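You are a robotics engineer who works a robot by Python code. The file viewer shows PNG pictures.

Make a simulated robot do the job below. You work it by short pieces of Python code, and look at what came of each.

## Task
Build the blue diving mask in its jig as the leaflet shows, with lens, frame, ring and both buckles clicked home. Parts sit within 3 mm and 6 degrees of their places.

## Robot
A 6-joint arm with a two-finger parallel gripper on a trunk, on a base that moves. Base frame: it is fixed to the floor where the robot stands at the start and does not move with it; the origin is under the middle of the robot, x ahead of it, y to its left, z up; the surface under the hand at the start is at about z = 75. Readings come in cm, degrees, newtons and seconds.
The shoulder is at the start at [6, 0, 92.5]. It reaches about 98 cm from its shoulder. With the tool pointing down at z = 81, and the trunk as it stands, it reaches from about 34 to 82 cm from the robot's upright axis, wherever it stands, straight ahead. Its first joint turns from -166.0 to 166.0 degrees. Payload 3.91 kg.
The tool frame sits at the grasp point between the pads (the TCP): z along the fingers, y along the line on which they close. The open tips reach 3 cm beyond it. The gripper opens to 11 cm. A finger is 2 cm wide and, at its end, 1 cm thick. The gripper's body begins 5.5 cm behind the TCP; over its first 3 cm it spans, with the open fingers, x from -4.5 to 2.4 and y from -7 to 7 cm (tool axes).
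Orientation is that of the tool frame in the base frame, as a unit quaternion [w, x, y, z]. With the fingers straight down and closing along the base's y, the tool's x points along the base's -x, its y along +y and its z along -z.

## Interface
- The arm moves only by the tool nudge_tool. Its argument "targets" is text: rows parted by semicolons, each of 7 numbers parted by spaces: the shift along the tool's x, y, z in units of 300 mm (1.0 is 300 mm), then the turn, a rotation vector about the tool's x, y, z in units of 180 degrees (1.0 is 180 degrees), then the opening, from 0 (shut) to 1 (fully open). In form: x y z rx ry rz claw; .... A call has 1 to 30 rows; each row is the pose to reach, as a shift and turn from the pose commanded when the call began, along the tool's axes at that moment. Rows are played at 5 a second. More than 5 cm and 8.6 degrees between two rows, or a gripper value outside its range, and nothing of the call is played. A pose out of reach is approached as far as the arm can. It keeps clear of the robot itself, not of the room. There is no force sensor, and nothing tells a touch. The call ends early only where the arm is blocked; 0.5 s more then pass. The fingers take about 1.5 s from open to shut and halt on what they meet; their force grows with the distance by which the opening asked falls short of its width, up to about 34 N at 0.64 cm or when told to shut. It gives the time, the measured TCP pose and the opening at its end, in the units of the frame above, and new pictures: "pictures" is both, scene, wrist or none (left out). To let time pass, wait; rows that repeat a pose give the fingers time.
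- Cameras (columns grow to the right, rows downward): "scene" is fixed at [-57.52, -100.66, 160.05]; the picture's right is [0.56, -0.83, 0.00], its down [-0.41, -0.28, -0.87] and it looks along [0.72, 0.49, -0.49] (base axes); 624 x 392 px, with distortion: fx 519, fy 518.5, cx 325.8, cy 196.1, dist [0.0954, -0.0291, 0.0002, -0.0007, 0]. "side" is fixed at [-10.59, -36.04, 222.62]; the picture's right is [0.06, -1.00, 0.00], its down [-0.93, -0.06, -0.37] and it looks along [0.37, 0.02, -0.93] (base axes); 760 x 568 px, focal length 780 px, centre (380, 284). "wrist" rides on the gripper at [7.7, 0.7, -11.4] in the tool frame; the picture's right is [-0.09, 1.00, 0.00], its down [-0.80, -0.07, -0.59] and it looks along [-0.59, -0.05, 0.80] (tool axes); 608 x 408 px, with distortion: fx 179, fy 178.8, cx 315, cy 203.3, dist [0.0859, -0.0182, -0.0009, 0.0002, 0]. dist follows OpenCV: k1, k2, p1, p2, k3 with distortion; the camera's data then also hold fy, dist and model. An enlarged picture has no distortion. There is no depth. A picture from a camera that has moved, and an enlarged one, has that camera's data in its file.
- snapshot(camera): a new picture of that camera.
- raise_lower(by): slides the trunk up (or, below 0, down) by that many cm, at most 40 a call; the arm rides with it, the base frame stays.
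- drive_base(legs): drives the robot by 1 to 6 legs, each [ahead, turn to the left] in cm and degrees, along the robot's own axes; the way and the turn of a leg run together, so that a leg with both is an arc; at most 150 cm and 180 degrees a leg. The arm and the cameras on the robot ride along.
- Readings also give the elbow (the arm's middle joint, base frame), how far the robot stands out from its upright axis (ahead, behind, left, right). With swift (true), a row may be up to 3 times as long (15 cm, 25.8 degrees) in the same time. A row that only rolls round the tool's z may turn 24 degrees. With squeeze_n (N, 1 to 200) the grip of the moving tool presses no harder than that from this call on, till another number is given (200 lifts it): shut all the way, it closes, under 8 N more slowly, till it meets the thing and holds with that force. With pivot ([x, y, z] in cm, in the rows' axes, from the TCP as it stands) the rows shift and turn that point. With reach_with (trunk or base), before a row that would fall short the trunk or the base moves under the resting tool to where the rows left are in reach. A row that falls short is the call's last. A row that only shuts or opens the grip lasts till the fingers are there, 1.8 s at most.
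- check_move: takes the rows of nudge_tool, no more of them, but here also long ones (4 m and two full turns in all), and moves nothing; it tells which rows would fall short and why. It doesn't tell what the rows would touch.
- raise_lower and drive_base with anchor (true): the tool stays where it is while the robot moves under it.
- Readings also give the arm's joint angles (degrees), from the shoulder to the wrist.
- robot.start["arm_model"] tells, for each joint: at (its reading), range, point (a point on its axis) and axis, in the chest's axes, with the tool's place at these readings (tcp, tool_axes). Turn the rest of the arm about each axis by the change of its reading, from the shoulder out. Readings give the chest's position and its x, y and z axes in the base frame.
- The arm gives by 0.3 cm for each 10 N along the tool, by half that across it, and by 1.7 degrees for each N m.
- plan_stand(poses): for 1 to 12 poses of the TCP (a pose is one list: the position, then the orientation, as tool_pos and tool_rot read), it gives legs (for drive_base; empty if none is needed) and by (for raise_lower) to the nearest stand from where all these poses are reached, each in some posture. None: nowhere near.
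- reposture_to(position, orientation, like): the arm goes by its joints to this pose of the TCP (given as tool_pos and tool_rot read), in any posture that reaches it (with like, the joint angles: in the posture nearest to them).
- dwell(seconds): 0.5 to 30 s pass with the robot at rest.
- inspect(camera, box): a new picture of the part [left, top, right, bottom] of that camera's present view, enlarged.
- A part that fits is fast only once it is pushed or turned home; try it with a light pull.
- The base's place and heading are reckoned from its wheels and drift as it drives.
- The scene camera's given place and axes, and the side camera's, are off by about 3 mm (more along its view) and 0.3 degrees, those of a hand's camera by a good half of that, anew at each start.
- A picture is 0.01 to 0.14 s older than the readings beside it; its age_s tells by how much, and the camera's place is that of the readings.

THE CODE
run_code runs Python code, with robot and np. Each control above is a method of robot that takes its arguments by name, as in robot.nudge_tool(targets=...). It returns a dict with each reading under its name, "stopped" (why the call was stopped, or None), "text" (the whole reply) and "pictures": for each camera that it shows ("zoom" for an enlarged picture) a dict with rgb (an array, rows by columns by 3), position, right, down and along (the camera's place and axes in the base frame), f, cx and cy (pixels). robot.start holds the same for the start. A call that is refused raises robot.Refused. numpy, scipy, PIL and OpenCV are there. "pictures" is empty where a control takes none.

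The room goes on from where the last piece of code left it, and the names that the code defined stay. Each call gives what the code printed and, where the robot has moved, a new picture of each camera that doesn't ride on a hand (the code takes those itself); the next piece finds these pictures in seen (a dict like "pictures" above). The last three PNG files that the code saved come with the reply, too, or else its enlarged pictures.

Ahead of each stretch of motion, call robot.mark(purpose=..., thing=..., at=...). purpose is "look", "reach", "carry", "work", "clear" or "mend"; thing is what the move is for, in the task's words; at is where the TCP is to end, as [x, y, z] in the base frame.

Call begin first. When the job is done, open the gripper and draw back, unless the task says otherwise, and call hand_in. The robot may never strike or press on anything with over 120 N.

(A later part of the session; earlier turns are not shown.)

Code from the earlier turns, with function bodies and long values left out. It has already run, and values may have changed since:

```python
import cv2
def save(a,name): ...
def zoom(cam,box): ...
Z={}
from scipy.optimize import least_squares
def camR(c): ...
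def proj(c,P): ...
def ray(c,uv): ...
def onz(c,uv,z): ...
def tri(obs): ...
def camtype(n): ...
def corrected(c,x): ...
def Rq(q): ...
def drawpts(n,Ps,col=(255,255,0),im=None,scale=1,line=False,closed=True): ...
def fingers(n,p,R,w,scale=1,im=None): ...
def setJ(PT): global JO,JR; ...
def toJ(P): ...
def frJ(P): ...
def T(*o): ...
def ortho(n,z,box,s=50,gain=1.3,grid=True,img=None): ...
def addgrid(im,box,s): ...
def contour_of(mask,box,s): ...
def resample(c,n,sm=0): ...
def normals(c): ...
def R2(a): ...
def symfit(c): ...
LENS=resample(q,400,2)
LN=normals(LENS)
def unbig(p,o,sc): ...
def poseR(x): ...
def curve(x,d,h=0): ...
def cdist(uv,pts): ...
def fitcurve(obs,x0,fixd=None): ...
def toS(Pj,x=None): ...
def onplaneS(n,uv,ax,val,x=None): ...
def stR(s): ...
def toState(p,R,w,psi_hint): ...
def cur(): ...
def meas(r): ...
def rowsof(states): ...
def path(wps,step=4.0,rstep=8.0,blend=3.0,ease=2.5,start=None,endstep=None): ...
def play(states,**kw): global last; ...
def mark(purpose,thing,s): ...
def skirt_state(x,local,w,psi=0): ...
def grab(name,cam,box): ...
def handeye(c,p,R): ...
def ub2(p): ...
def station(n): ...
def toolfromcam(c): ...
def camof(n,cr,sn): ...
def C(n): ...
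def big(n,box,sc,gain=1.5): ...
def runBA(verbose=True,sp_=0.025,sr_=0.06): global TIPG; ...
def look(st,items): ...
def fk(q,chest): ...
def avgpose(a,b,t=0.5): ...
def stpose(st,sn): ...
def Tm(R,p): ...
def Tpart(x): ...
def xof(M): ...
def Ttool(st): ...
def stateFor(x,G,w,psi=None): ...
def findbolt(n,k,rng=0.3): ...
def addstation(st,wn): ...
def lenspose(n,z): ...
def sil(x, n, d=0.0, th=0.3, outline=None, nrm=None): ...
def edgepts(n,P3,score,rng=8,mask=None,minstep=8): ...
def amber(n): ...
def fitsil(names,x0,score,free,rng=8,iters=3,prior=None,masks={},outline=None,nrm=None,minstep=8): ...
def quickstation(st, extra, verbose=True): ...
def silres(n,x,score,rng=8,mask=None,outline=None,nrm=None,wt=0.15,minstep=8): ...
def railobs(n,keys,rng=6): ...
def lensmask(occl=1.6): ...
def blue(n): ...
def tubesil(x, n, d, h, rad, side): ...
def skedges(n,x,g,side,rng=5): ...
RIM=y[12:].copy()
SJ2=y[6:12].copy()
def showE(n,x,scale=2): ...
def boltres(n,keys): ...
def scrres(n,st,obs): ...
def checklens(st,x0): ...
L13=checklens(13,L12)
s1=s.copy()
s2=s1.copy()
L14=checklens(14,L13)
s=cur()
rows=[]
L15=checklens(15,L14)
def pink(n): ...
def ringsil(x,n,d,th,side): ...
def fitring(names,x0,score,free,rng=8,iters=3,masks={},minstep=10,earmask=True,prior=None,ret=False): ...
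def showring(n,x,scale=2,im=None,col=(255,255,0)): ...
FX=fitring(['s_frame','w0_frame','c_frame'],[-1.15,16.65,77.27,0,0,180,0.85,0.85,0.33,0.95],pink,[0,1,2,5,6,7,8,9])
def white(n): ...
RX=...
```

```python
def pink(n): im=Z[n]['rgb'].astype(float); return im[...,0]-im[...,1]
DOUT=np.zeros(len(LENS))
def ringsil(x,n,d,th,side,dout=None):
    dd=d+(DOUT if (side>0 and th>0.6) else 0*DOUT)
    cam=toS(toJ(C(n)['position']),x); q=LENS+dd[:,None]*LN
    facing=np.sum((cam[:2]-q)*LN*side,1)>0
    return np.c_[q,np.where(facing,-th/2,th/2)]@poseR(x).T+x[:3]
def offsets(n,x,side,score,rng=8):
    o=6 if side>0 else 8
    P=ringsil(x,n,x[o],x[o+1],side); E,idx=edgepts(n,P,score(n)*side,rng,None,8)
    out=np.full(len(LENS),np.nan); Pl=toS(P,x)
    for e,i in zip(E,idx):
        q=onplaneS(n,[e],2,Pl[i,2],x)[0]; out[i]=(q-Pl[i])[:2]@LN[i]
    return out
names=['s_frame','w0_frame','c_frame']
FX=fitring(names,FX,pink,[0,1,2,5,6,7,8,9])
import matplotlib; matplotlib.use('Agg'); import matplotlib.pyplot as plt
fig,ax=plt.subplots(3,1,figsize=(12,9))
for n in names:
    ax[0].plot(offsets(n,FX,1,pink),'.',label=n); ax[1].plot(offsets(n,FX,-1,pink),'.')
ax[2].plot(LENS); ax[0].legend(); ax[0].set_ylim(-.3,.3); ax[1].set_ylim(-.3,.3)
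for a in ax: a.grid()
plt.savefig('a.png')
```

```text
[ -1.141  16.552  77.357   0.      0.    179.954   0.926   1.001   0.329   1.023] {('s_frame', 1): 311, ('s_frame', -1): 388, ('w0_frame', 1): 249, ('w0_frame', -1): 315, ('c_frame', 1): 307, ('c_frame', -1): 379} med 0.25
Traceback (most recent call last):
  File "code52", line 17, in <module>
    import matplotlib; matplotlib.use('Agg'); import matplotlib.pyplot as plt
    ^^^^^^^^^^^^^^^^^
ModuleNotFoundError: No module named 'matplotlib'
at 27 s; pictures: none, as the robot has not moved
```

```python
OO={(n,sd):offsets(n,FX,sd,pink) for n in names for sd in (1,-1)}
for i in range(0,400,10):
    print(i,LENS[i].round(1),' out',np.array([np.nanmedian(OO[n,1][max(0,i-3):i+4]) for n in names]).round(2),' in',np.array([np.nanmedian(OO[n,-1][max(0,i-3):i+4]) for n in names]).round(2))
```

```text
0 [-3.1  3.6]  out [0.01 0.04 0.01]  in [-0.    0.   -0.02]
10 [-4.2  3.5]  out [-0.    0.02  0.  ]  in [-0.01  0.   -0.02]
20 [-5.2  3.4]  out [-0.01  0.02 -0.02]  in [-0.01  0.   -0.02]
30 [-6.2  3. ]  out [-0.    0.03  0.  ]  in [-0.01  0.01 -0.03]
40 [-6.9  2.2]  out [0.   0.02 0.03]  in [-0.01  0.07 -0.03]
code53:3: RuntimeWarning: All-NaN slice encountered
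  print(i,LENS[i].round(1),' out',np.array([np.nanmedian(OO[n,1][max(0,i-3):i+4]) for n in names]).round(2),' in',np.array([np.nanmedian(OO[n,-1][max(0,i-3):i+4]) for n in names]).round(2))
50 [-7.1  1.1]  out [0.12  nan 0.03]  in [-0.01  0.02 -0.03]
60 [-7.1  0. ]  out [ 0.17   nan -0.05]  in [-0.01  0.15 -0.02]
70 [-7. -1.]  out [ 0.   -0.01  0.04]  in [-0.02  0.01  0.  ]
80 [-6.7 -2.1]  out [-0.01 -0.01  0.02]  in [-0.02  0.01  0.  ]
90 [-6.2 -3. ]  out [-0.01 -0.04  0.03]  in [0.01 0.01 0.  ]
100 [-5.3 -3.5]  out [-0.01   nan -0.02]  in [0.06  nan 0.07]
110 [-4.2 -3.3]  out [-0.01   nan -0.  ]  in [0.05  nan 0.03]
120 [-3.5 -2.5]  out [-0.     nan -0.03]  in [ 0.03   nan -0.  ]
130 [-2.9 -1.7]  out [-0.01   nan -0.  ]  in [ 0.03   nan -0.03]
140 [-2.3 -0.7]  out [-0.01   nan -0.  ]  in [ 0.03   nan -0.03]
150 [-1.8  0.2]  out [-0.01   nan -0.  ]  in [ 0.03   nan -0.03]
160 [-1.1  1. ]  out [-0.02   nan -0.03]  in [ 0.02   nan -0.03]
170 [-0.1  1.5]  out [-0.03 -0.09 -0.04]  in [ 0.01 -0.   -0.  ]
180 [0.9 1.2]  out [-0.01 -0.01 -0.05]  in [0.01 0.01 0.  ]
190 [1.6 0.4]  out [-0. -0. nan]  in [-0.02  0.03  0.02]
200 [ 2.2 -0.5]  out [ 0.   -0.    0.04]  in [-0.02  0.04  0.02]
210 [ 2.8 -1.4]  out [-0.02 -0.    0.04]  in [-0.01  0.04  0.02]
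220 [ 3.3 -2.3]  out [-0.01  0.01  0.04]  in [-0.01  0.04  0.04]
230 [ 4.  -3.2]  out [ 0.01 -0.    0.03]  in [0.   0.04 0.02]
240 [ 5.  -3.6]  out [-0.02 -0.02 -0.02]  in [0.04 0.03 0.02]
250 [ 6.  -3.2]  out [-0.01 -0.04 -0.03]  in [ 0.04  0.03 -0.  ]
260 [ 6.6 -2.3]  out [-0.02 -0.04 -0.03]  in [ 0.02  0.01 -0.03]
270 [ 7.  -1.3]  out [-0.02 -0.02 -0.03]  in [ 0.02 -0.02 -0.03]
280 [ 7.1 -0.2]  out [ 0.03 -0.02  0.33]  in [ 0.02 -0.05 -0.03]
290 [7.1 0.8]  out [  nan -0.2   0.22]  in [ 0.02 -0.05 -0.  ]
300 [7.  1.9]  out [-0.01  0.   -0.05]  in [ 0.02 -0.04 -0.02]
310 [6.4 2.8]  out [ 0.01  0.   -0.03]  in [-0.   -0.03 -0.  ]
320 [5.5 3.4]  out [-0.    0.01  0.  ]  in [-0.   -0.01  0.  ]
330 [4.5 3.5]  out [-0.    0.03  0.  ]  in [-0.01 -0.01  0.  ]
340 [3.4 3.6]  out [0.01 0.03 0.02]  in [-0.01 -0.01  0.  ]
350 [2.3 3.6]  out [0.05 0.08 0.06]  in [-0.02  0.   -0.02]
360 [1.2 3.5]  out [0.08 0.11 0.11]  in [-0.01 -0.01 -0.02]
370 [0.1 3.4]  out [0.12 0.15 0.12]  in [-0.02 -0.01 -0.02]
380 [-0.9  3.5]  out [0.1  0.13 0.09]  in [-0.02 -0.01 -0.02]
390 [-2.   3.5]  out [0.05 0.08 0.06]  in [-0.01 -0.01 -0.02]
at 27 s; pictures: none, as the robot has not moved
```

```python
DOUT=np.where((LENS[:,1]>3)&(np.abs(LENS[:,0])<3.3),0.125*np.cos(LENS[:,0]/3.3*np.pi/2)**1.5,0); DOUT=np.nan_to_num(DOUT)
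FX=fitring(names,FX,pink,[0,1,2,5,6,7,8,9])
s=cur(); s[2]=86.5; s[1]+=0.3; s[6]=0.8
mark('clear','lens',s)
r=play(path([s],step=2,ease=1.5),pictures='wrist')
L16=checklens(16,L15); print(SJ2)
```

```text
code54:1: RuntimeWarning: invalid value encountered in power
  DOUT=np.where((LENS[:,1]>3)&(np.abs(LENS[:,0])<3.3),0.125*np.cos(LENS[:,0]/3.3*np.pi/2)**1.5,0); DOUT=np.nan_to_num(DOUT)
[ -1.141  16.553  77.358   0.      0.    179.956   0.925   0.996   0.329   1.023] {('s_frame', 1): 323, ('s_frame', -1): 388, ('w0_frame', 1): 249, ('w0_frame', -1): 315, ('c_frame', 1): 307, ('c_frame', -1): 379} med 0.25
t 27.9 rows 3 stopped None 
 cmd [ 0.04   2.54  86.5    0.     0.    -0.305  0.8  ] 
 got [ 0.009  2.542 86.46   0.093 -0.067 -0.433  0.84 ] [9.6, 13.2, 0.0, 122.1, 0.0, 44.5, -80.6] [-0.01, -0.0, 92.46]
[ 0.062 -0.171 81.19  -0.316 -0.376 -0.429 -0.049  0.253] n {'s16_sk': 256, 'c16_sk': 269} med 0.49
[ 0.036 -0.155 81.189  0.439  0.124 -0.25 ]
at 28 s; pictures: scene, side, a.png, b.png, c.png
```

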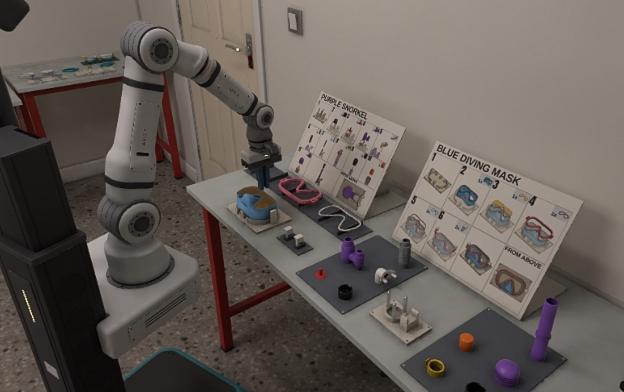

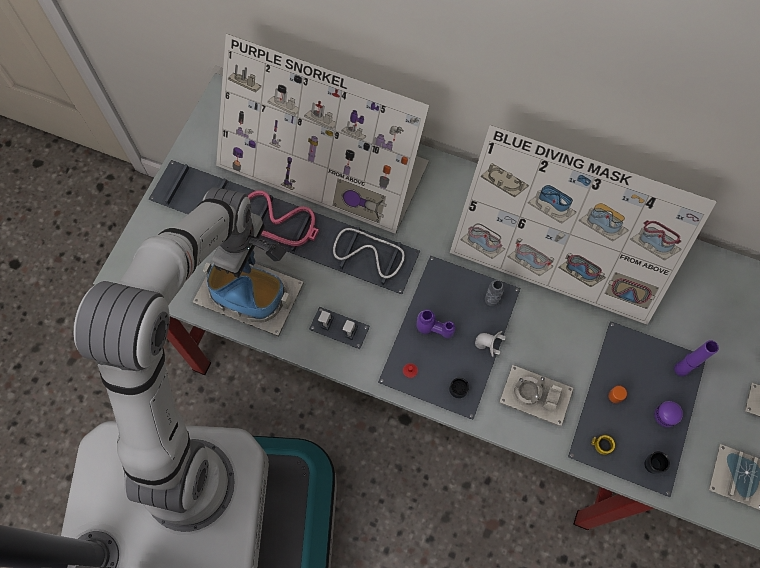

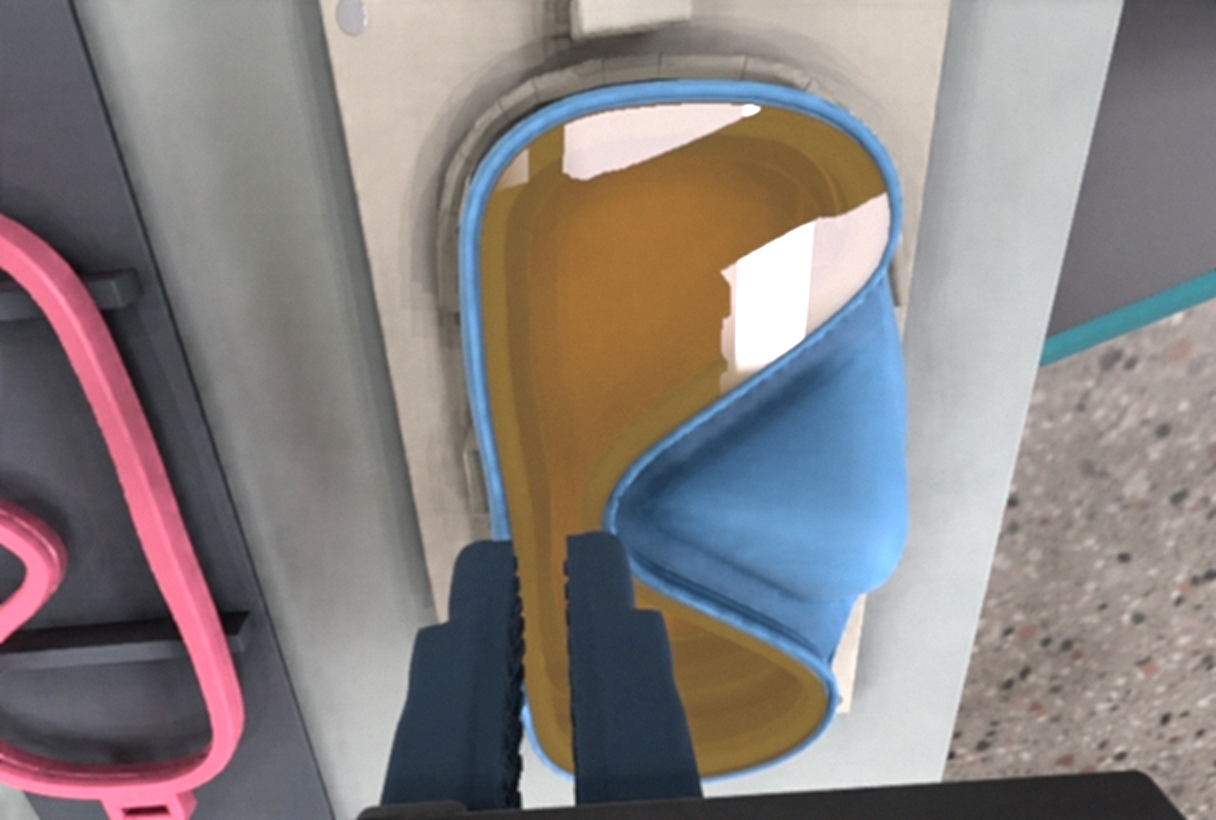

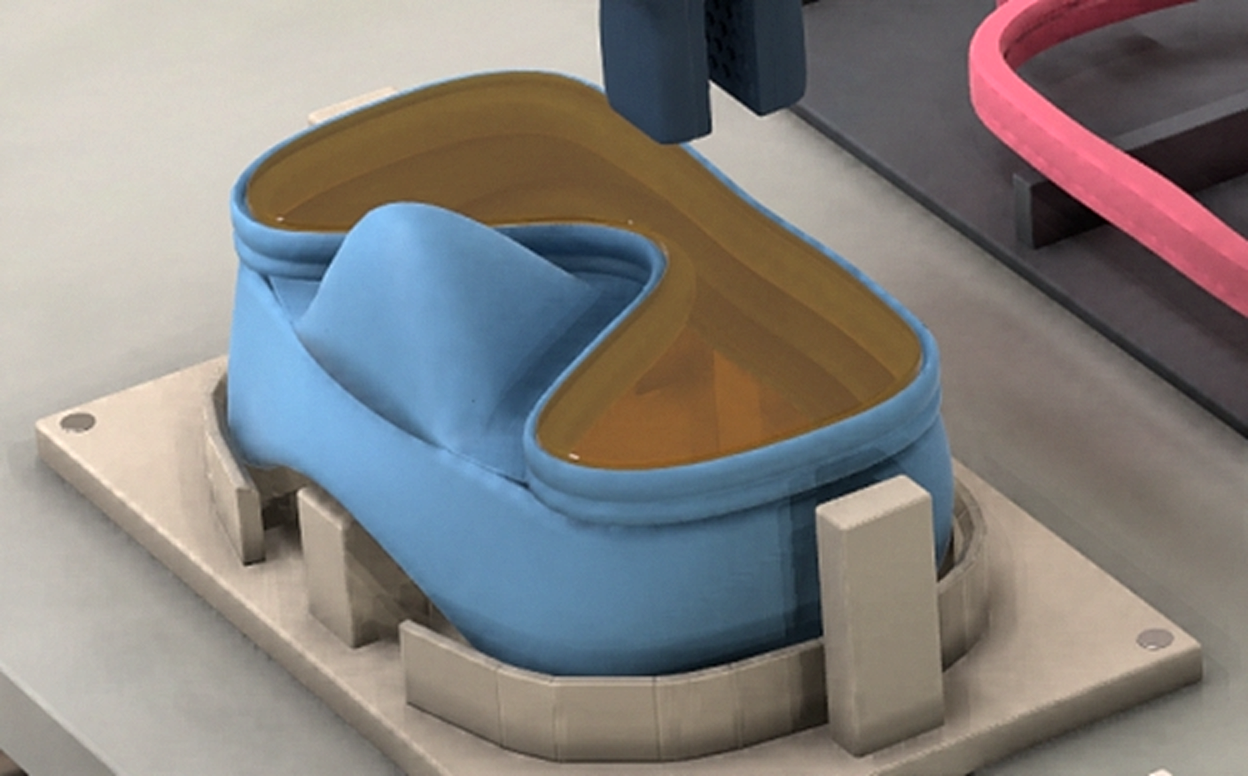

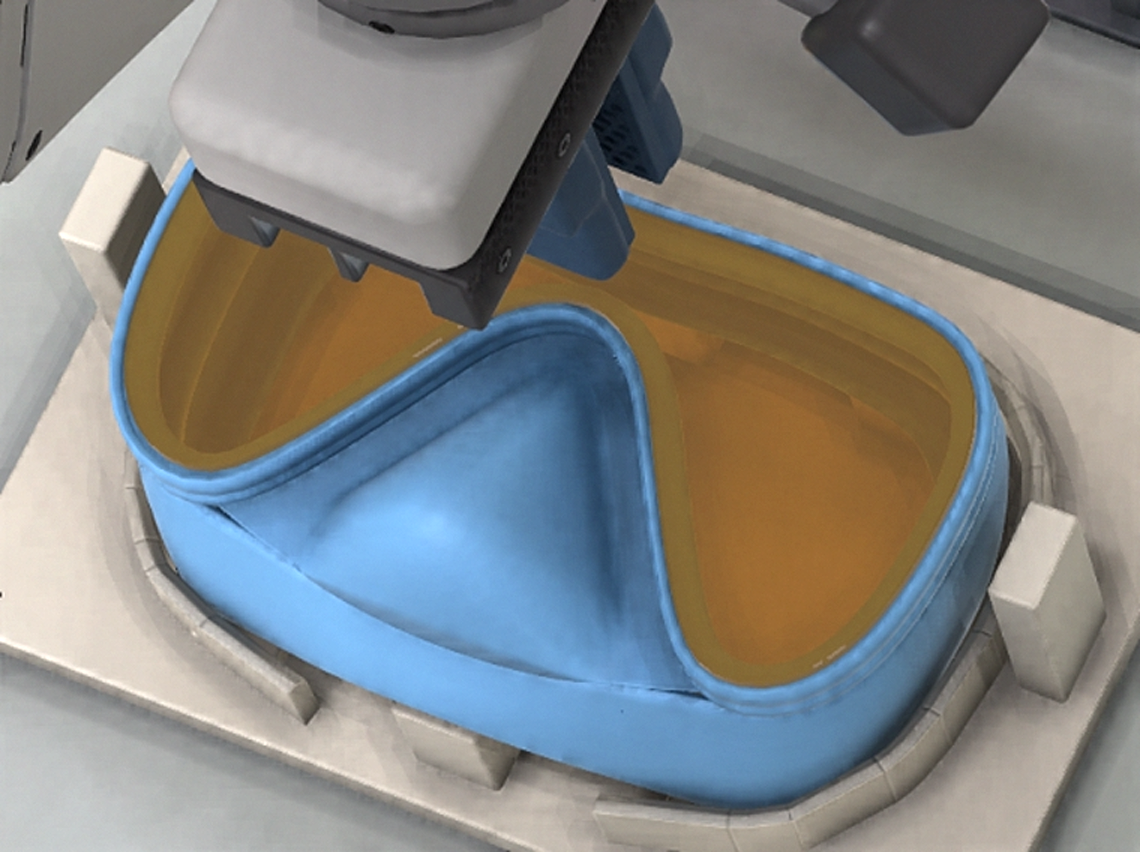

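```python
gf=np.array([FX[0]+4.5,FX[1]+0.01,80.0,0,0,0,10.5])
ov=gf.copy(); ov[2]=86.0
mark('reach','frame',gf)
P=path([ov,gf],step=2.6,blend=3.0,ease=2.5)
# open on the way, once past the skirt's nose
P[:,6]=np.interp(P[:,1],[2.54,12.5],[0.8,10.5]); print(P[:,[0,1,2,6]])
r=play(P,pictures='wrist')
look(17,[('fr','wrist',[170,20,460,230]),('fr','scene',[268,165,335,215])])
addstation('17','w17_fr')
save(showring('w17_fr',FX),'a.png');save(big('c17_fr',(0,0,624,388),2,1.7),'b.png')
```

```text
[[ 0.157  3.035 86.482  1.282]
 [ 0.509  4.519 86.429  2.728]
 [ 1.094  6.993 86.341  5.137]
 [ 1.68   9.467 86.253  7.546]
 [ 2.265 11.941 86.165  9.956]
 [ 2.85  14.41  86.017 10.5  ]
 [ 3.297 16.298 84.545 10.5  ]
 [ 3.359 16.563 82.035 10.5  ]
 [ 3.359 16.563 80.509 10.5  ]
 [ 3.359 16.563 80.    10.5  ]]
t 30.3 rows 10 stopped None 
 cmd [ 3.359 16.563 80.     0.     0.     0.    10.5  ] 
 got [ 3.166 16.626 79.89  -0.186  0.134  0.047 10.51 ] [15.1, 34.7, 0.0, 98.9, 0.1, 46.4, -86.7] [0.01, -0.0, 92.47]
at 30 s; pictures: scene, side, a.png, b.png
```

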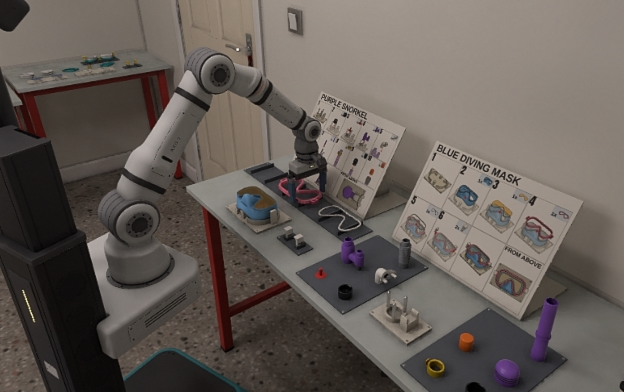

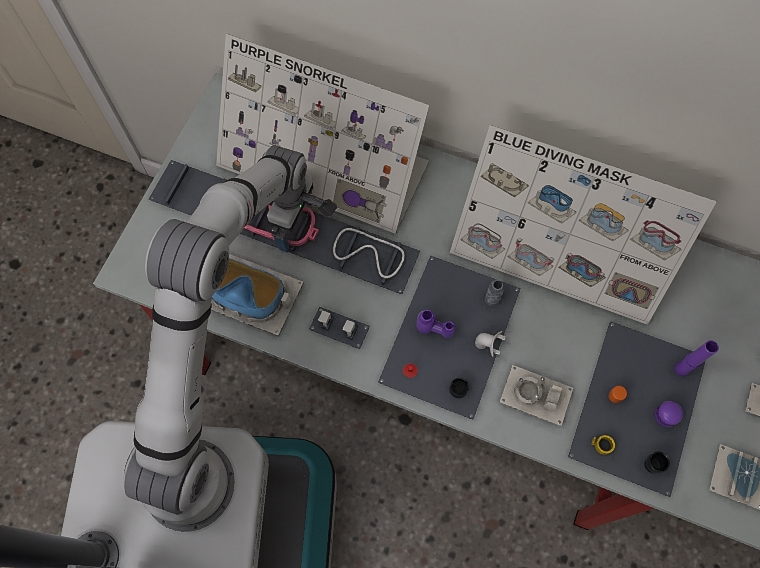

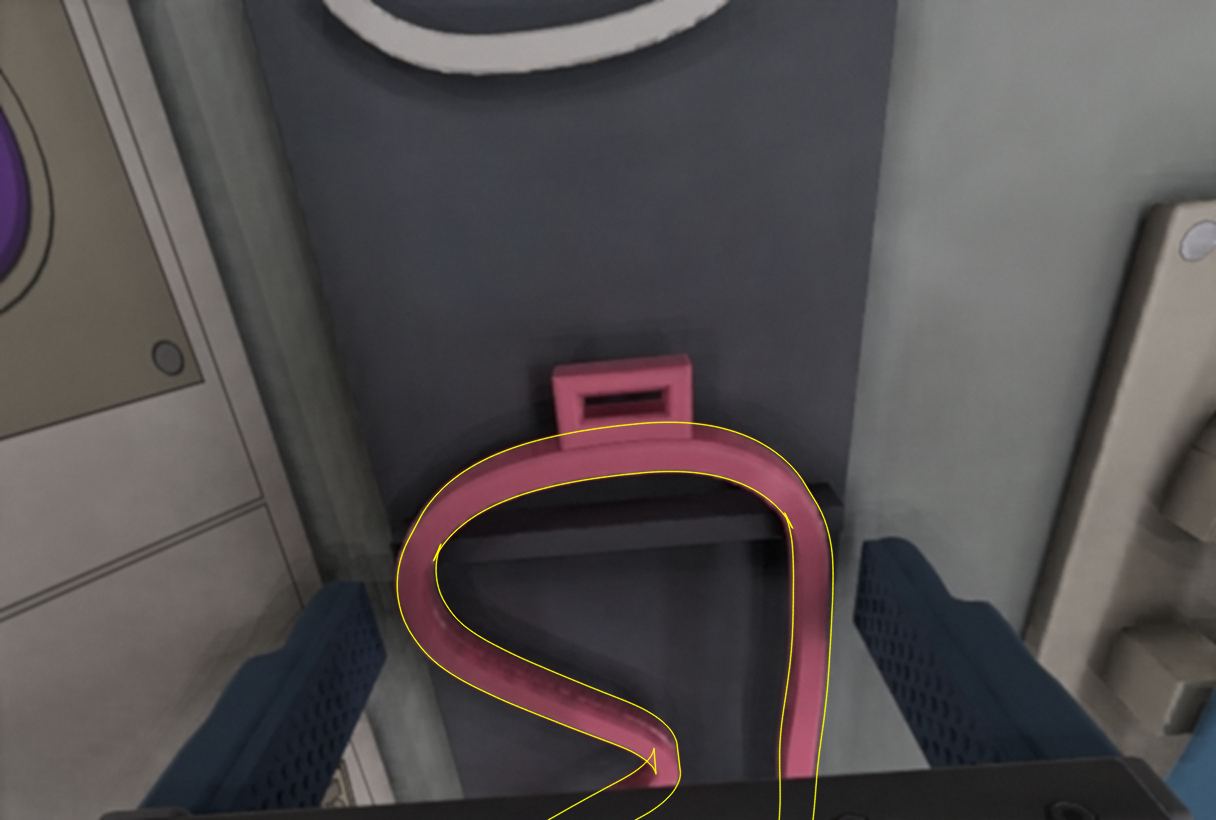

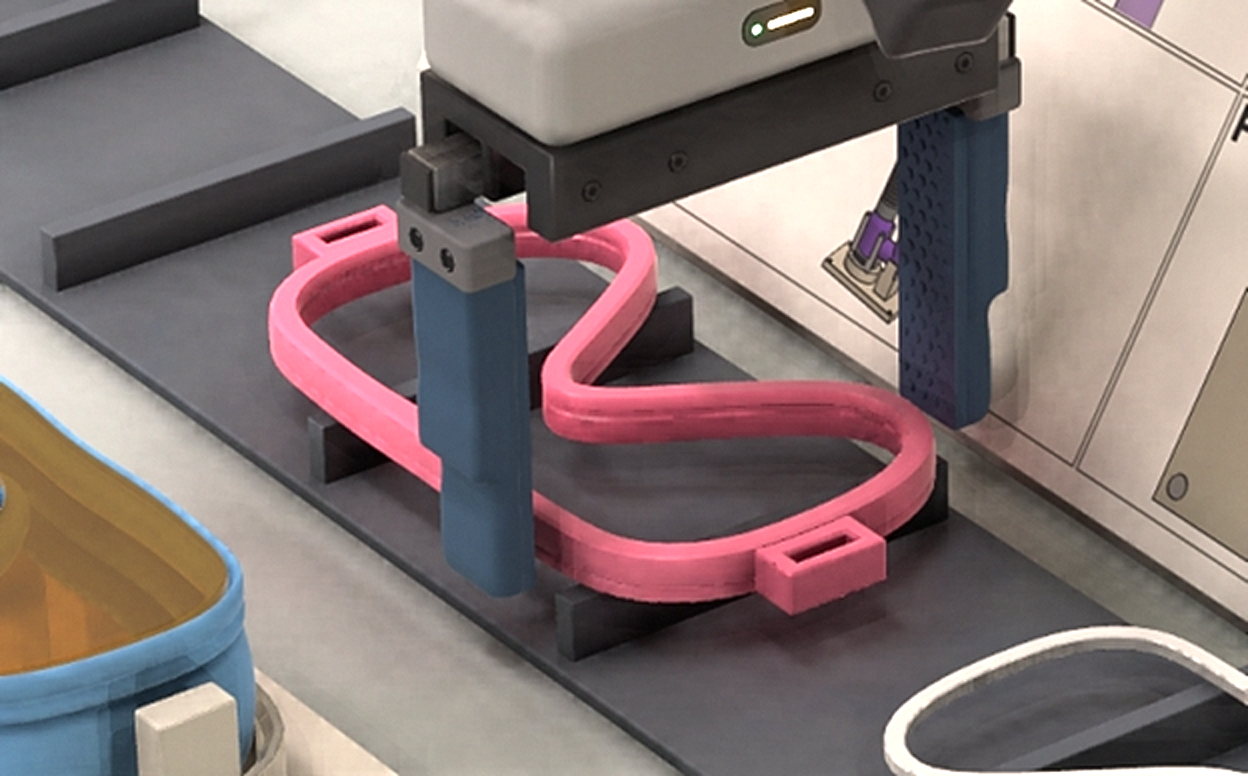

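```python
s=cur(); s[6]=0
r=play([s],squeeze_n=25,pictures='wrist')
look(18,[('fr','wrist',[170,20,460,230]),('fr','scene',[268,165,335,215]),('fr','side',[225,175,335,258])])
addstation('18','w18_fr')
sr=scrres('c18_fr','18',{k:ub2(p) for k,p in zip('dcba',[(591,190),(678,161),(883,91),(964,62)])})
br=boltres('w18_fr',['Jfr'])
quickstation('18',lambda sn:np.r_[sr(sn),br(sn)])
F18=fitring(['w18_fr','c18_fr','s18_fr'],FX,pink,[0,1,2,3,4,5],rng=10,iters=4)
Gf=np.linalg.inv(Ttool('18'))@Tpart(F18); print(Gf)
save(showring('w18_fr',F18),'a.png');save(showring('c18_fr',F18),'b.png')
```

```text
t 31.7 rows 1 stopped None 
 cmd [ 3.359 16.563 80.    -0.     0.     0.     0.   ] 
 got [ 3.21  16.62  79.93  -0.186  0.134  0.047  8.77 ] [15.2, 34.7, 0.0, 98.9, 0.1, 46.5, -86.8] [-0.01, -0.0, 92.46]
[('Jfr', np.float64(2.8), array([-0.06,  0.  , -0.  ]))]
18 true [ 3.241 16.627 79.964 -0.     0.073  0.104] cmd [ 3.359 16.563 80.    -0.     0.     0.   ] rms 0.53
[ -1.105  16.597  77.322  -0.032   0.064 180.223   0.925   0.996   0.329   1.023] {('w18_fr', 1): 184, ('w18_fr', -1): 217, ('c18_fr', 1): 257, ('c18_fr', -1): 303, ('s18_fr', 1): 123, ('s18_fr', -1): 165} med 0.25
[[-1.     0.002 -0.002 -4.343]
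 [ 0.002  1.     0.001  0.022]
 [ 0.002  0.001 -1.     2.648]
 [ 0.     0.     0.     1.   ]]
at 32 s; pictures: scene, side, a.png, b.png
```

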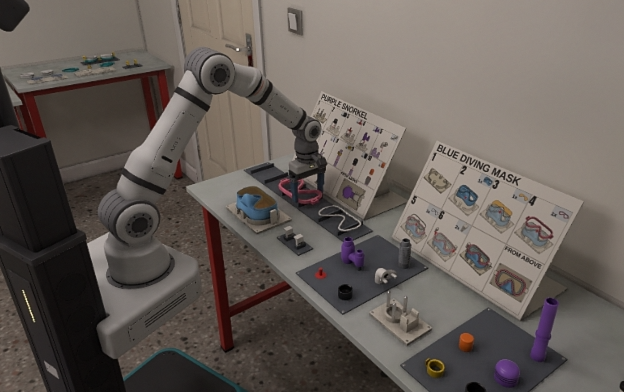

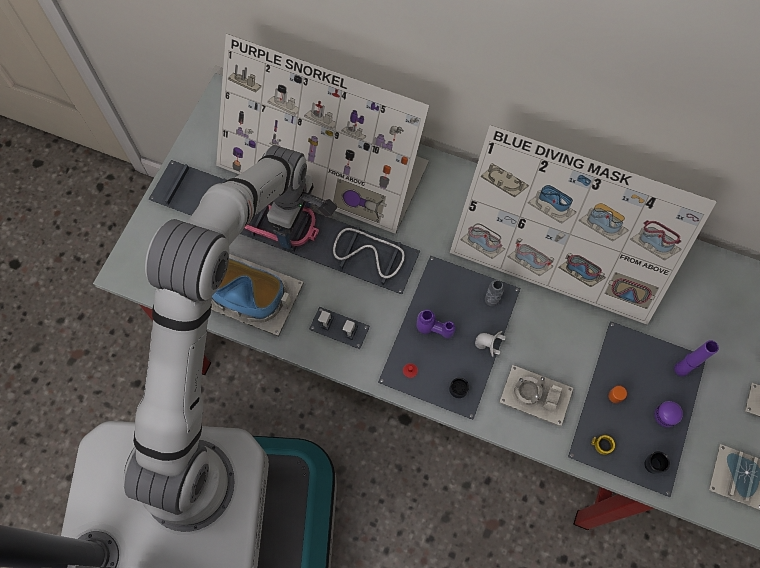

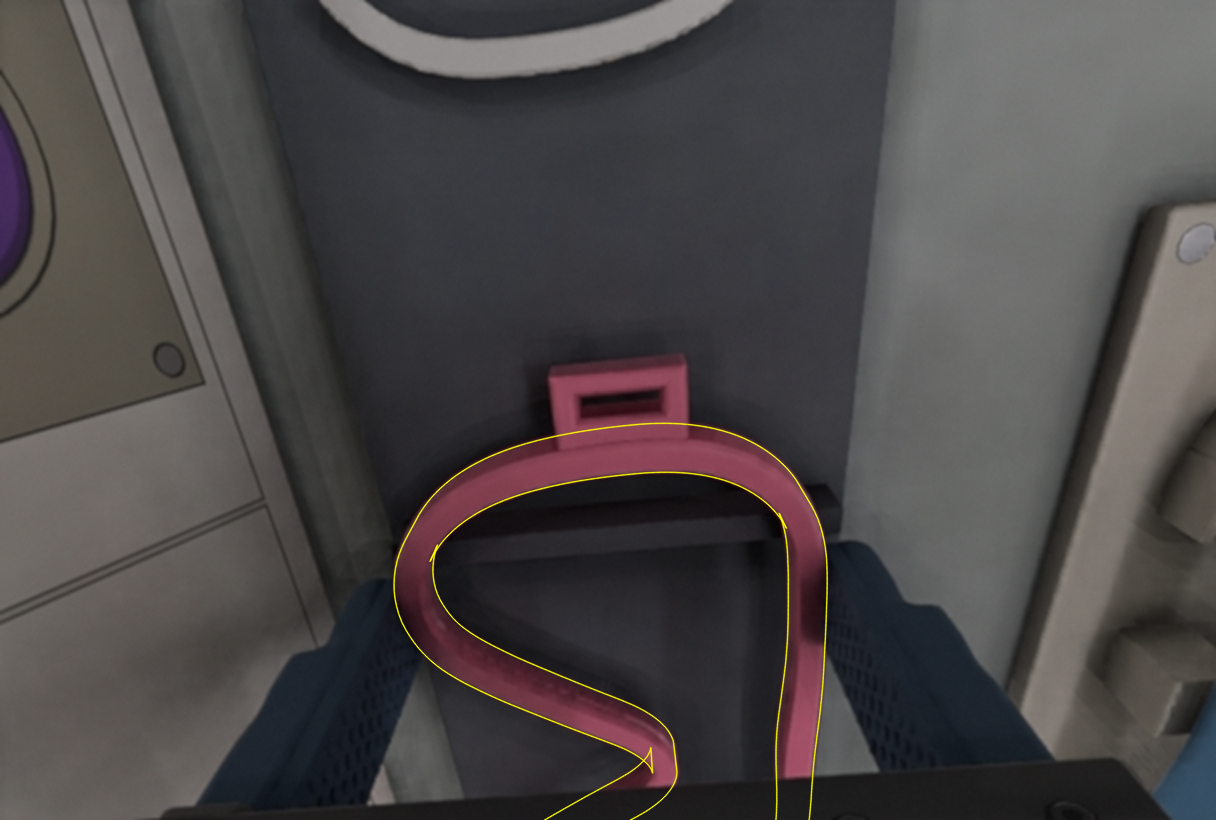

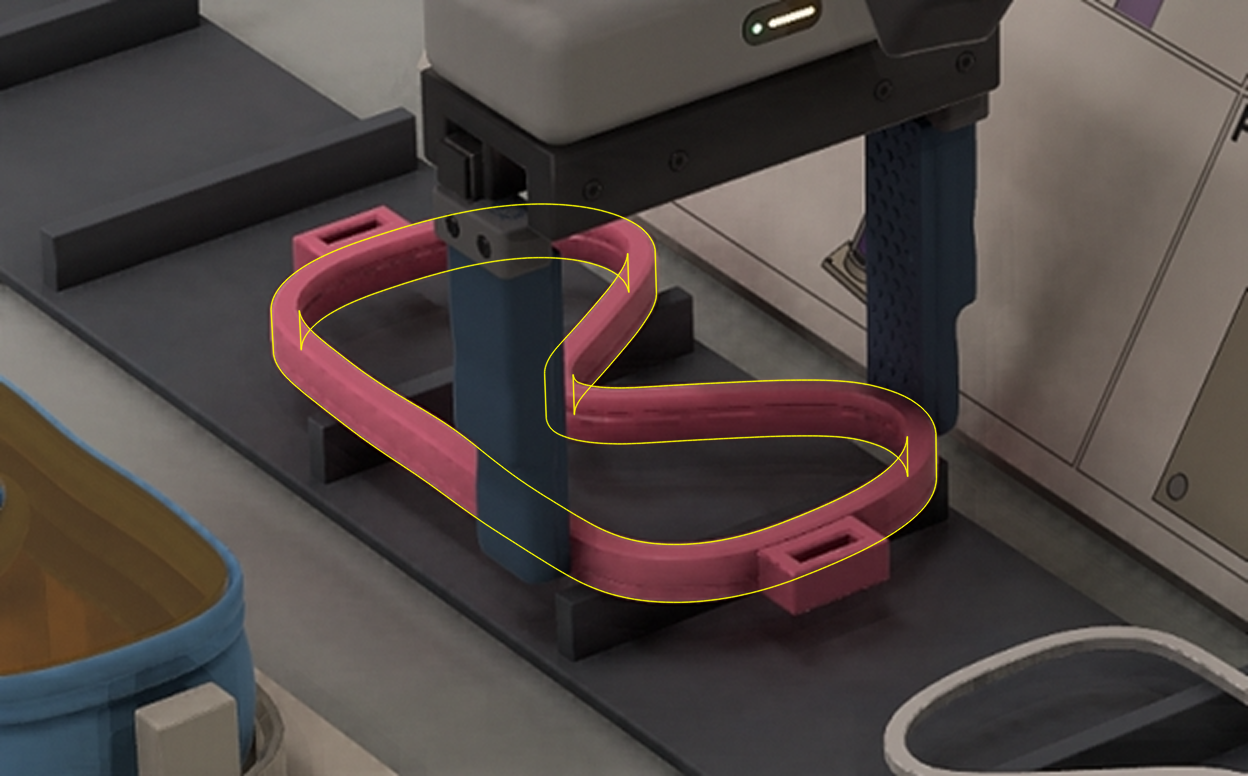

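```python
SJ3=SJ2.copy(); SJ3[3:5]=0
hov=stateFor([0.045,-0.16,82.5,0,0,-0.3],Gf,0,psi=-180); print(hov)
c0=cur()
W1=c0+np.array([0,-1.0,8.0,0,0,-18,0]); W2=np.array([0.5,7.0,88.6,0,0,-75,0]); W3=hov.copy(); W3[2]=88.4
W0=c0+np.array([0,0,2.0,0,0,0,0])
P=path([W0,W1,W2,W3,hov],step=2.6,rstep=8.4,blend=[1,3,3,1.2],ease=2); print(len(P))
FPTS=np.r_[np.c_[LENS+0.95*LN,np.full(400,-0.55)],[[9.25,1.75,-.55],[9.25,-0.7,-.55],[-9.25,1.75,-.55],[-9.25,-0.7,-.55]]]
for s in P:
    M=Tm(stR(s),frJ(s[:3]))@Gf; q=toJ(FPTS@M[:3,:3].T+M[:3,3])
    nose=(np.abs(q[:,0])<2.5)&(q[:,1]<-0.8)&(q[:,1]>-5)
    print(s[[0,1,2,5]],'leaf %.1f'%np.min(23.6+(q[:,2]-75.2)*0.555-q[:,1]),'zmin %.1f'%q[:,2].min(),'over nose' if nose.any() else '', 'over jig' if ((np.abs(q[:,0])<9)&(np.abs(q[:,1])<5)).any() else '')
```

```text
[  -4.304   -0.152   85.137    0.031   -0.137 -180.419    0.   ]
26
[ 3.359 16.563 80.629  0.   ] leaf 3.8 zmin 77.4  
[ 3.359 16.468 82.514 -1.713] leaf 4.7 zmin 79.3  
[ 3.359 16.063 84.999 -8.997] leaf 5.3 zmin 81.8  
[  3.229  15.368  86.855 -17.082] leaf 5.8 zmin 83.6  
[  2.946  14.382  87.745 -25.217] leaf 6.1 zmin 84.5  
[  2.585  13.249  88.135 -33.352] leaf 6.5 zmin 84.9  
[  2.181  12.035  88.247 -41.486] leaf 6.9 zmin 85.0  
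[  1.773  10.813  88.333 -49.621] leaf 7.4 zmin 85.1  
[  1.365   9.596  88.418 -57.756] leaf 7.7 zmin 85.2  over jig
[  0.966   8.533  88.479 -65.891] leaf 8.0 zmin 85.3  over jig
[  0.576   7.628  88.517 -74.025] leaf 8.3 zmin 85.3  over jig
[  0.191   6.832  88.538 -82.16 ] leaf 8.8 zmin 85.3  over jig
[ -0.188   6.118  88.548 -90.295] leaf 9.5 zmin 85.3  over jig
[ -0.565   5.466  88.547 -98.43 ] leaf 10.1 zmin 85.3  over jig
[  -0.938    4.867   88.539 -106.564] leaf 10.8 zmin 85.3  over jig
[  -1.309    4.307   88.525 -114.699] leaf 11.8 zmin 85.3  over jig
[  -1.68     3.755   88.509 -122.834] leaf 13.1 zmin 85.3  over jig
[  -2.051    3.203   88.494 -130.968] leaf 14.6 zmin 85.3 over nose over jig
[  -2.421    2.651   88.478 -139.103] leaf 16.3 zmin 85.3 over nose over jig
[  -2.792    2.099   88.463 -147.238] leaf 17.8 zmin 85.3 over nose over jig
[  -3.163    1.547   88.448 -155.373] leaf 19.4 zmin 85.3 over nose over jig
[  -3.533    0.995   88.432 -163.507] leaf 21.2 zmin 85.2 over nose over jig
[  -3.904    0.444   88.355 -171.642] leaf 22.9 zmin 85.2 over nose over jig
[  -4.275   -0.108   87.651 -179.775] leaf 24.3 zmin 84.5 over nose over jig
[  -4.304   -0.152   85.767 -180.419] leaf 23.3 zmin 82.6 over nose over jig
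[  -4.304   -0.152   85.137 -180.419] leaf 23.0 zmin 81.9 over nose over jig
at 32 s; pictures: none, as the robot has not moved
```

```python
mark('carry','frame',hov-np.array([0,0,1.4,0,0,0,0]))
r=play(P,pictures='wrist')
def checkframe(st,x0,rng=10):
    look(st,[('fr','wrist',[190,40,450,225]),('sk','scene',[228,178,290,226]),('sk','side',[195,248,297,326])])
    addstation(str(st),'w%d_fr'%st); a,b='s%d_sk'%st,'c%d_sk'%st
    F=fitring([a,b],x0,pink,[0,1,2,3,4,5],rng=rng,iters=4)
    save(showring('w%d_fr'%st,F,im=big('w%d_fr'%st,(0,0,608,410),2,1.5)),'a.png');save(showring(b,F,im=big(b,(0,0,624,388),2,1.6)),'b.png');save(showring(a,F,1.5,im=big(a,(0,0,760,568),1.5,1.6)),'c.png'); return F
x0=FX.copy(); x0[:6]=xof(Tm(Rq(r['tool_rot']),r['tool_pos'])@Gf); print(x0)
F19=checkframe(19,x0,12)
```

```text
t 37.4 rows 26 stopped None 
 cmd [  -4.304   -0.152   85.137    0.031   -0.137 -180.419    0.   ] 
 got [  -4.449   -0.08    85.24     0.067    0.093 -180.434    8.77 ] [2.8, 12.7, 0.0, 125.4, 0.1, 41.9, 106.1] [-0.02, -0.0, 92.47]
[-0.11  -0.088 82.585  0.035  0.23  -0.314  0.925  0.996  0.329  1.023]
[ 0.003 -0.021 82.539 -0.201  0.074 -0.456  0.925  0.996  0.329  1.023] {('s19_sk', 1): 250, ('s19_sk', -1): 286, ('c19_sk', 1): 274, ('c19_sk', -1): 363} med 0.25
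at 37 s; pictures: scene, side, a.png, b.png, c.png
```

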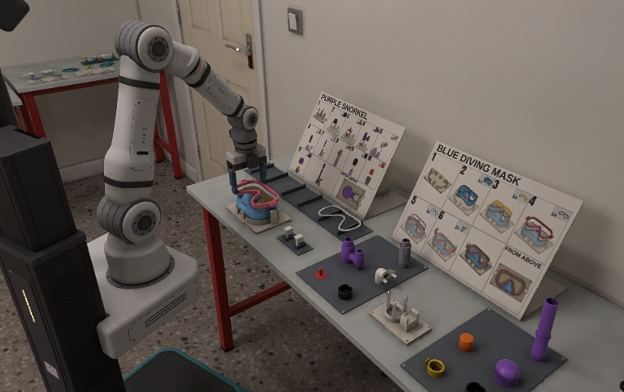

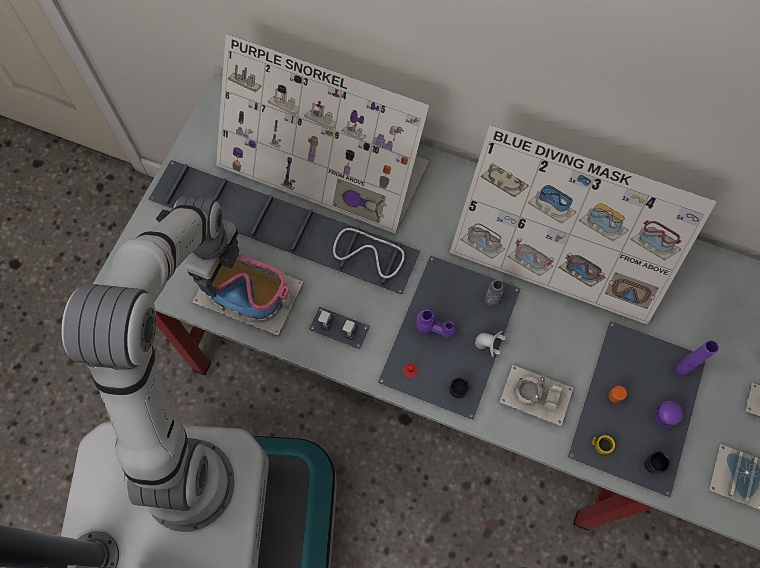

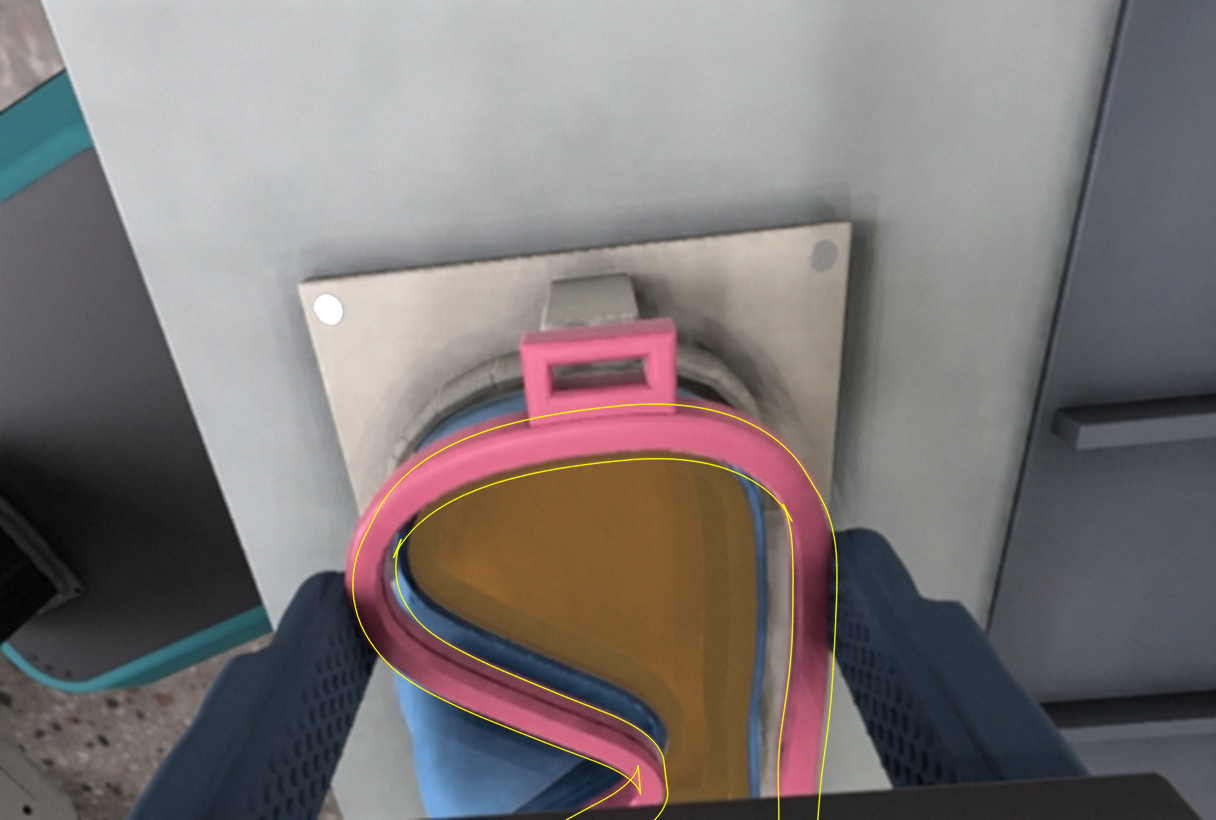

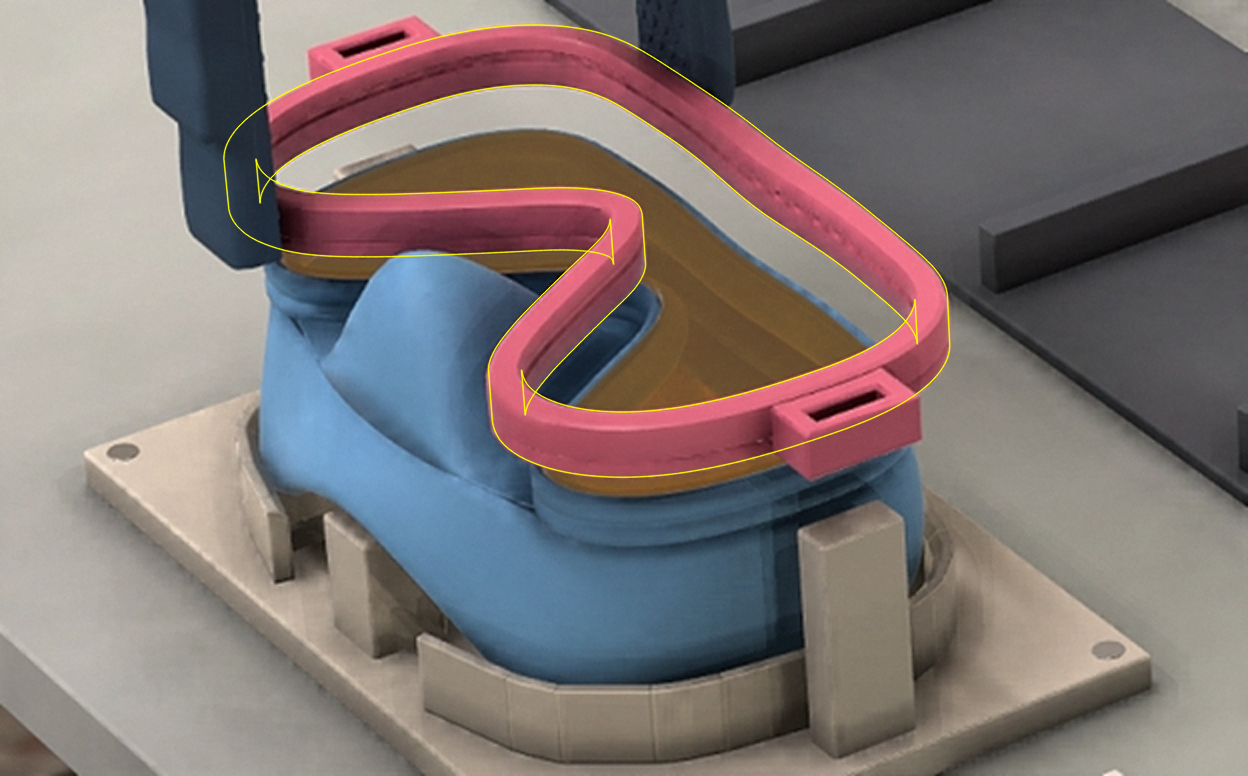

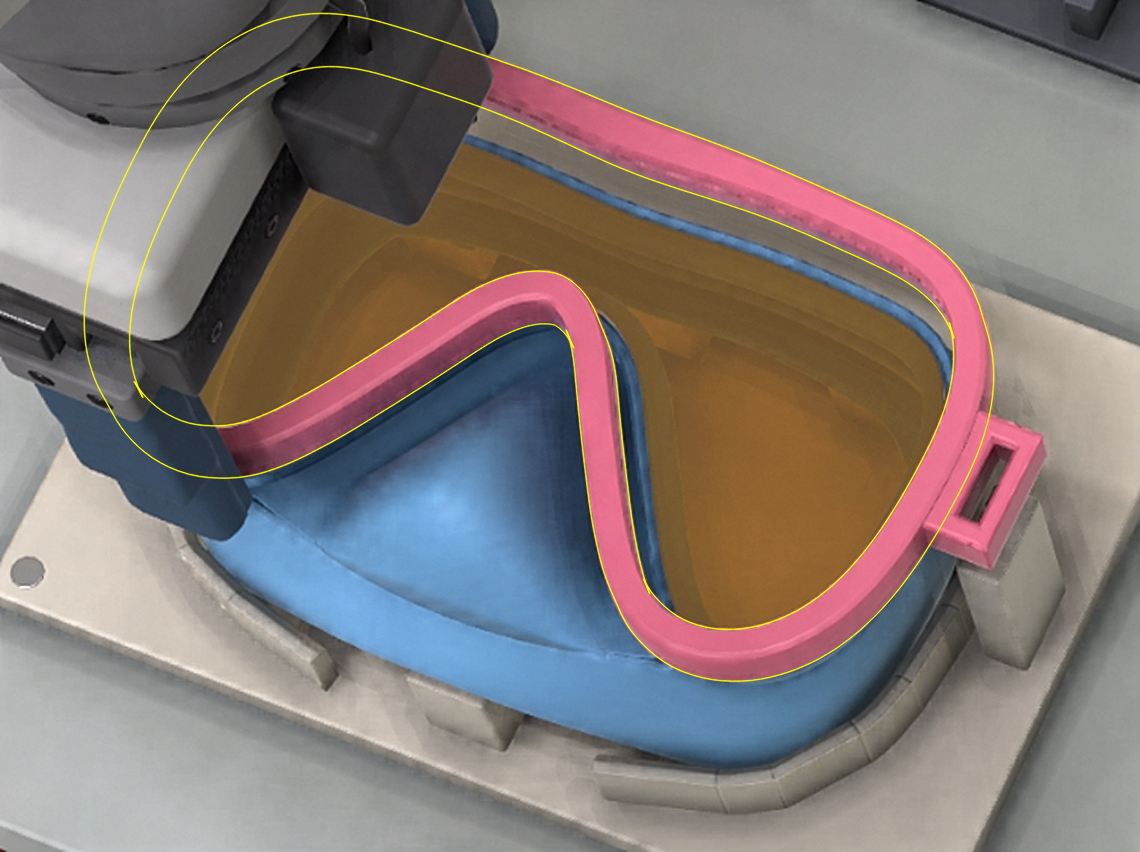

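```python
br=boltres('w19_fr',['Jfl','Jnl']); sr=scrres('s19_sk','19',{}) if False else None
quickstation('19',br); print('via tool',xof(Ttool('19')@Gf))
fitring(['w19_fr'],F19,pink,[0,1,5],rng=8)
def fitskirt(names,x0,sides=(1,-1),free=[0,1,2,3,4,5]):
    x=np.array(x0,float)
    for it in range(3):
        E={(n,sd):skedges(n,x,RIM[0:3] if sd>0 else RIM[3:6],sd,5) for n in names for sd in sides}
        def f(y):
            xx=x.copy(); xx[free]+=y
            return np.concatenate([cdist(proj(C(n),frJ(tubesil(xx,n,*(RIM[0:3] if sd>0 else RIM[3:6]),sd)[0])),E[n,sd]) for n in names for sd in sides if len(E[n,sd])])
        o=least_squares(f,np.full(len(free),1e-3),loss='cauchy',f_scale=0.7,x_scale=0.1); x[free]+=o.x
    print(x,{k:len(v) for k,v in E.items()},np.median(np.abs(o.fun))); return x
for nn in (['s6_sk','c6_sk'],['s16_sk','c16_sk']): 
    fitskirt(nn,SJ2,sides=(1,),free=[0,1,5]); fitskirt(nn[:1],SJ2,sides=(1,),free=[0,1,5])
# direct image shift of the skirt's nose between the two times
def shift(a,b,box):
    A=cv2.cvtColor(Z[a]['rgb'],cv2.COLOR_RGB2GRAY)[box[1]:box[3],box[0]:box[2]].astype(np.float32);B=cv2.cvtColor(Z[b]['rgb'],cv2.COLOR_RGB2GRAY)[box[1]:box[3],box[0]:box[2]].astype(np.float32)
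    M=np.eye(2,3,dtype=np.float32); cc,M=cv2.findTransformECC(A,B,M,cv2.MOTION_TRANSLATION); return M[:,2].round(2),round(cc,3)
print(shift('s6_sk','s16_sk',(130,335,230,390)),shift('s6_sk','s16_sk',(380,470,560,520)),shift('c6_sk','c16_sk',(110,125,260,230)))
```

```text
[('Jfl', np.float64(1.8), array([-0.13, -0.09, -0.  ])), ('Jnl', np.float64(4.2), array([-0.12, -0.14, -0.  ]))]
19 true [  -4.36     0.01    85.173    0.12     0.101 -180.414] cmd [  -4.304   -0.152   85.137    0.031   -0.137 -180.419] rms 0.72
via tool [-0.021  0.007 82.518  0.088  0.239 -0.295]
[-0.044  0.004 82.539 -0.201  0.074 -0.312  0.925  0.996  0.329  1.023] {('w19_fr', 1): 185, ('w19_fr', -1): 214} med 0.25
[ 0.034 -0.154 81.189  0.439  0.124 -0.237] {('s6_sk', 1): 178, ('c6_sk', 1): 180} 0.004049175459451519
[ 0.034 -0.153 81.189  0.439  0.124 -0.273] {('s6_sk', 1): 178} 0.007888163994158176
[ 0.045 -0.167 81.189  0.439  0.124  0.114] {('s16_sk', 1): 107, ('c16_sk', 1): 105} 0.24321996152797312
[ 0.048 -0.165 81.189  0.439  0.124  0.06 ] {('s16_sk', 1): 107} 0.24713151398465183
(array([-0.13,  1.  ], dtype=float32), 0.875) (array([1.34, 0.83], dtype=float32), 0.954) (array([-0.39,  0.17], dtype=float32), 0.944)
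at 37 s; pictures: none, as the robot has not moved
```

```python
s=cur(); s[0]+=0.04; s[1]-=0.17; s[5]+=0.22; s1=s.copy(); s1[2]-=0.3; s[2]-=0.65
r=play([s1,s],pictures='wrist')
x0=F19.copy(); x0[1]-=0.15; x0[2]-=0.65
F20=checkframe(20,x0)
br=boltres('w20_fr',['Jfl','Jnl']); quickstation('20',br); print('via tool',xof(Ttool('20')@Gf))
```

```text
t 38.1 rows 2 stopped None 
 cmd [  -4.264   -0.322   84.487    0.031   -0.137 -180.199    0.   ] 
 got [  -4.313   -0.203   84.42     0.067    0.093 -180.434    8.77 ] [2.9, 13.1, 0.0, 126.1, 0.2, 40.7, 106.0] [0.0, -0.0, 92.46]
[ 0.083 -0.22  81.872 -0.151  0.168 -0.356  0.925  0.996  0.329  1.023] {('s20_sk', 1): 250, ('s20_sk', -1): 258, ('c20_sk', 1): 258, ('c20_sk', -1): 359} med 0.25
[('Jfl', np.float64(1.7), array([-0.07, -0.05, -0.  ])), ('Jnl', np.float64(4.4), array([-0.07, -0.02, -0.  ]))]
20 true [  -4.269   -0.183   84.477    0.109    0.066 -180.379] cmd [  -4.264   -0.322   84.487    0.031   -0.137 -180.199] rms 0.33
via tool [ 0.07  -0.184 81.824  0.077  0.203 -0.26 ]
at 38 s; pictures: scene, side, a.png, b.png, c.png
```

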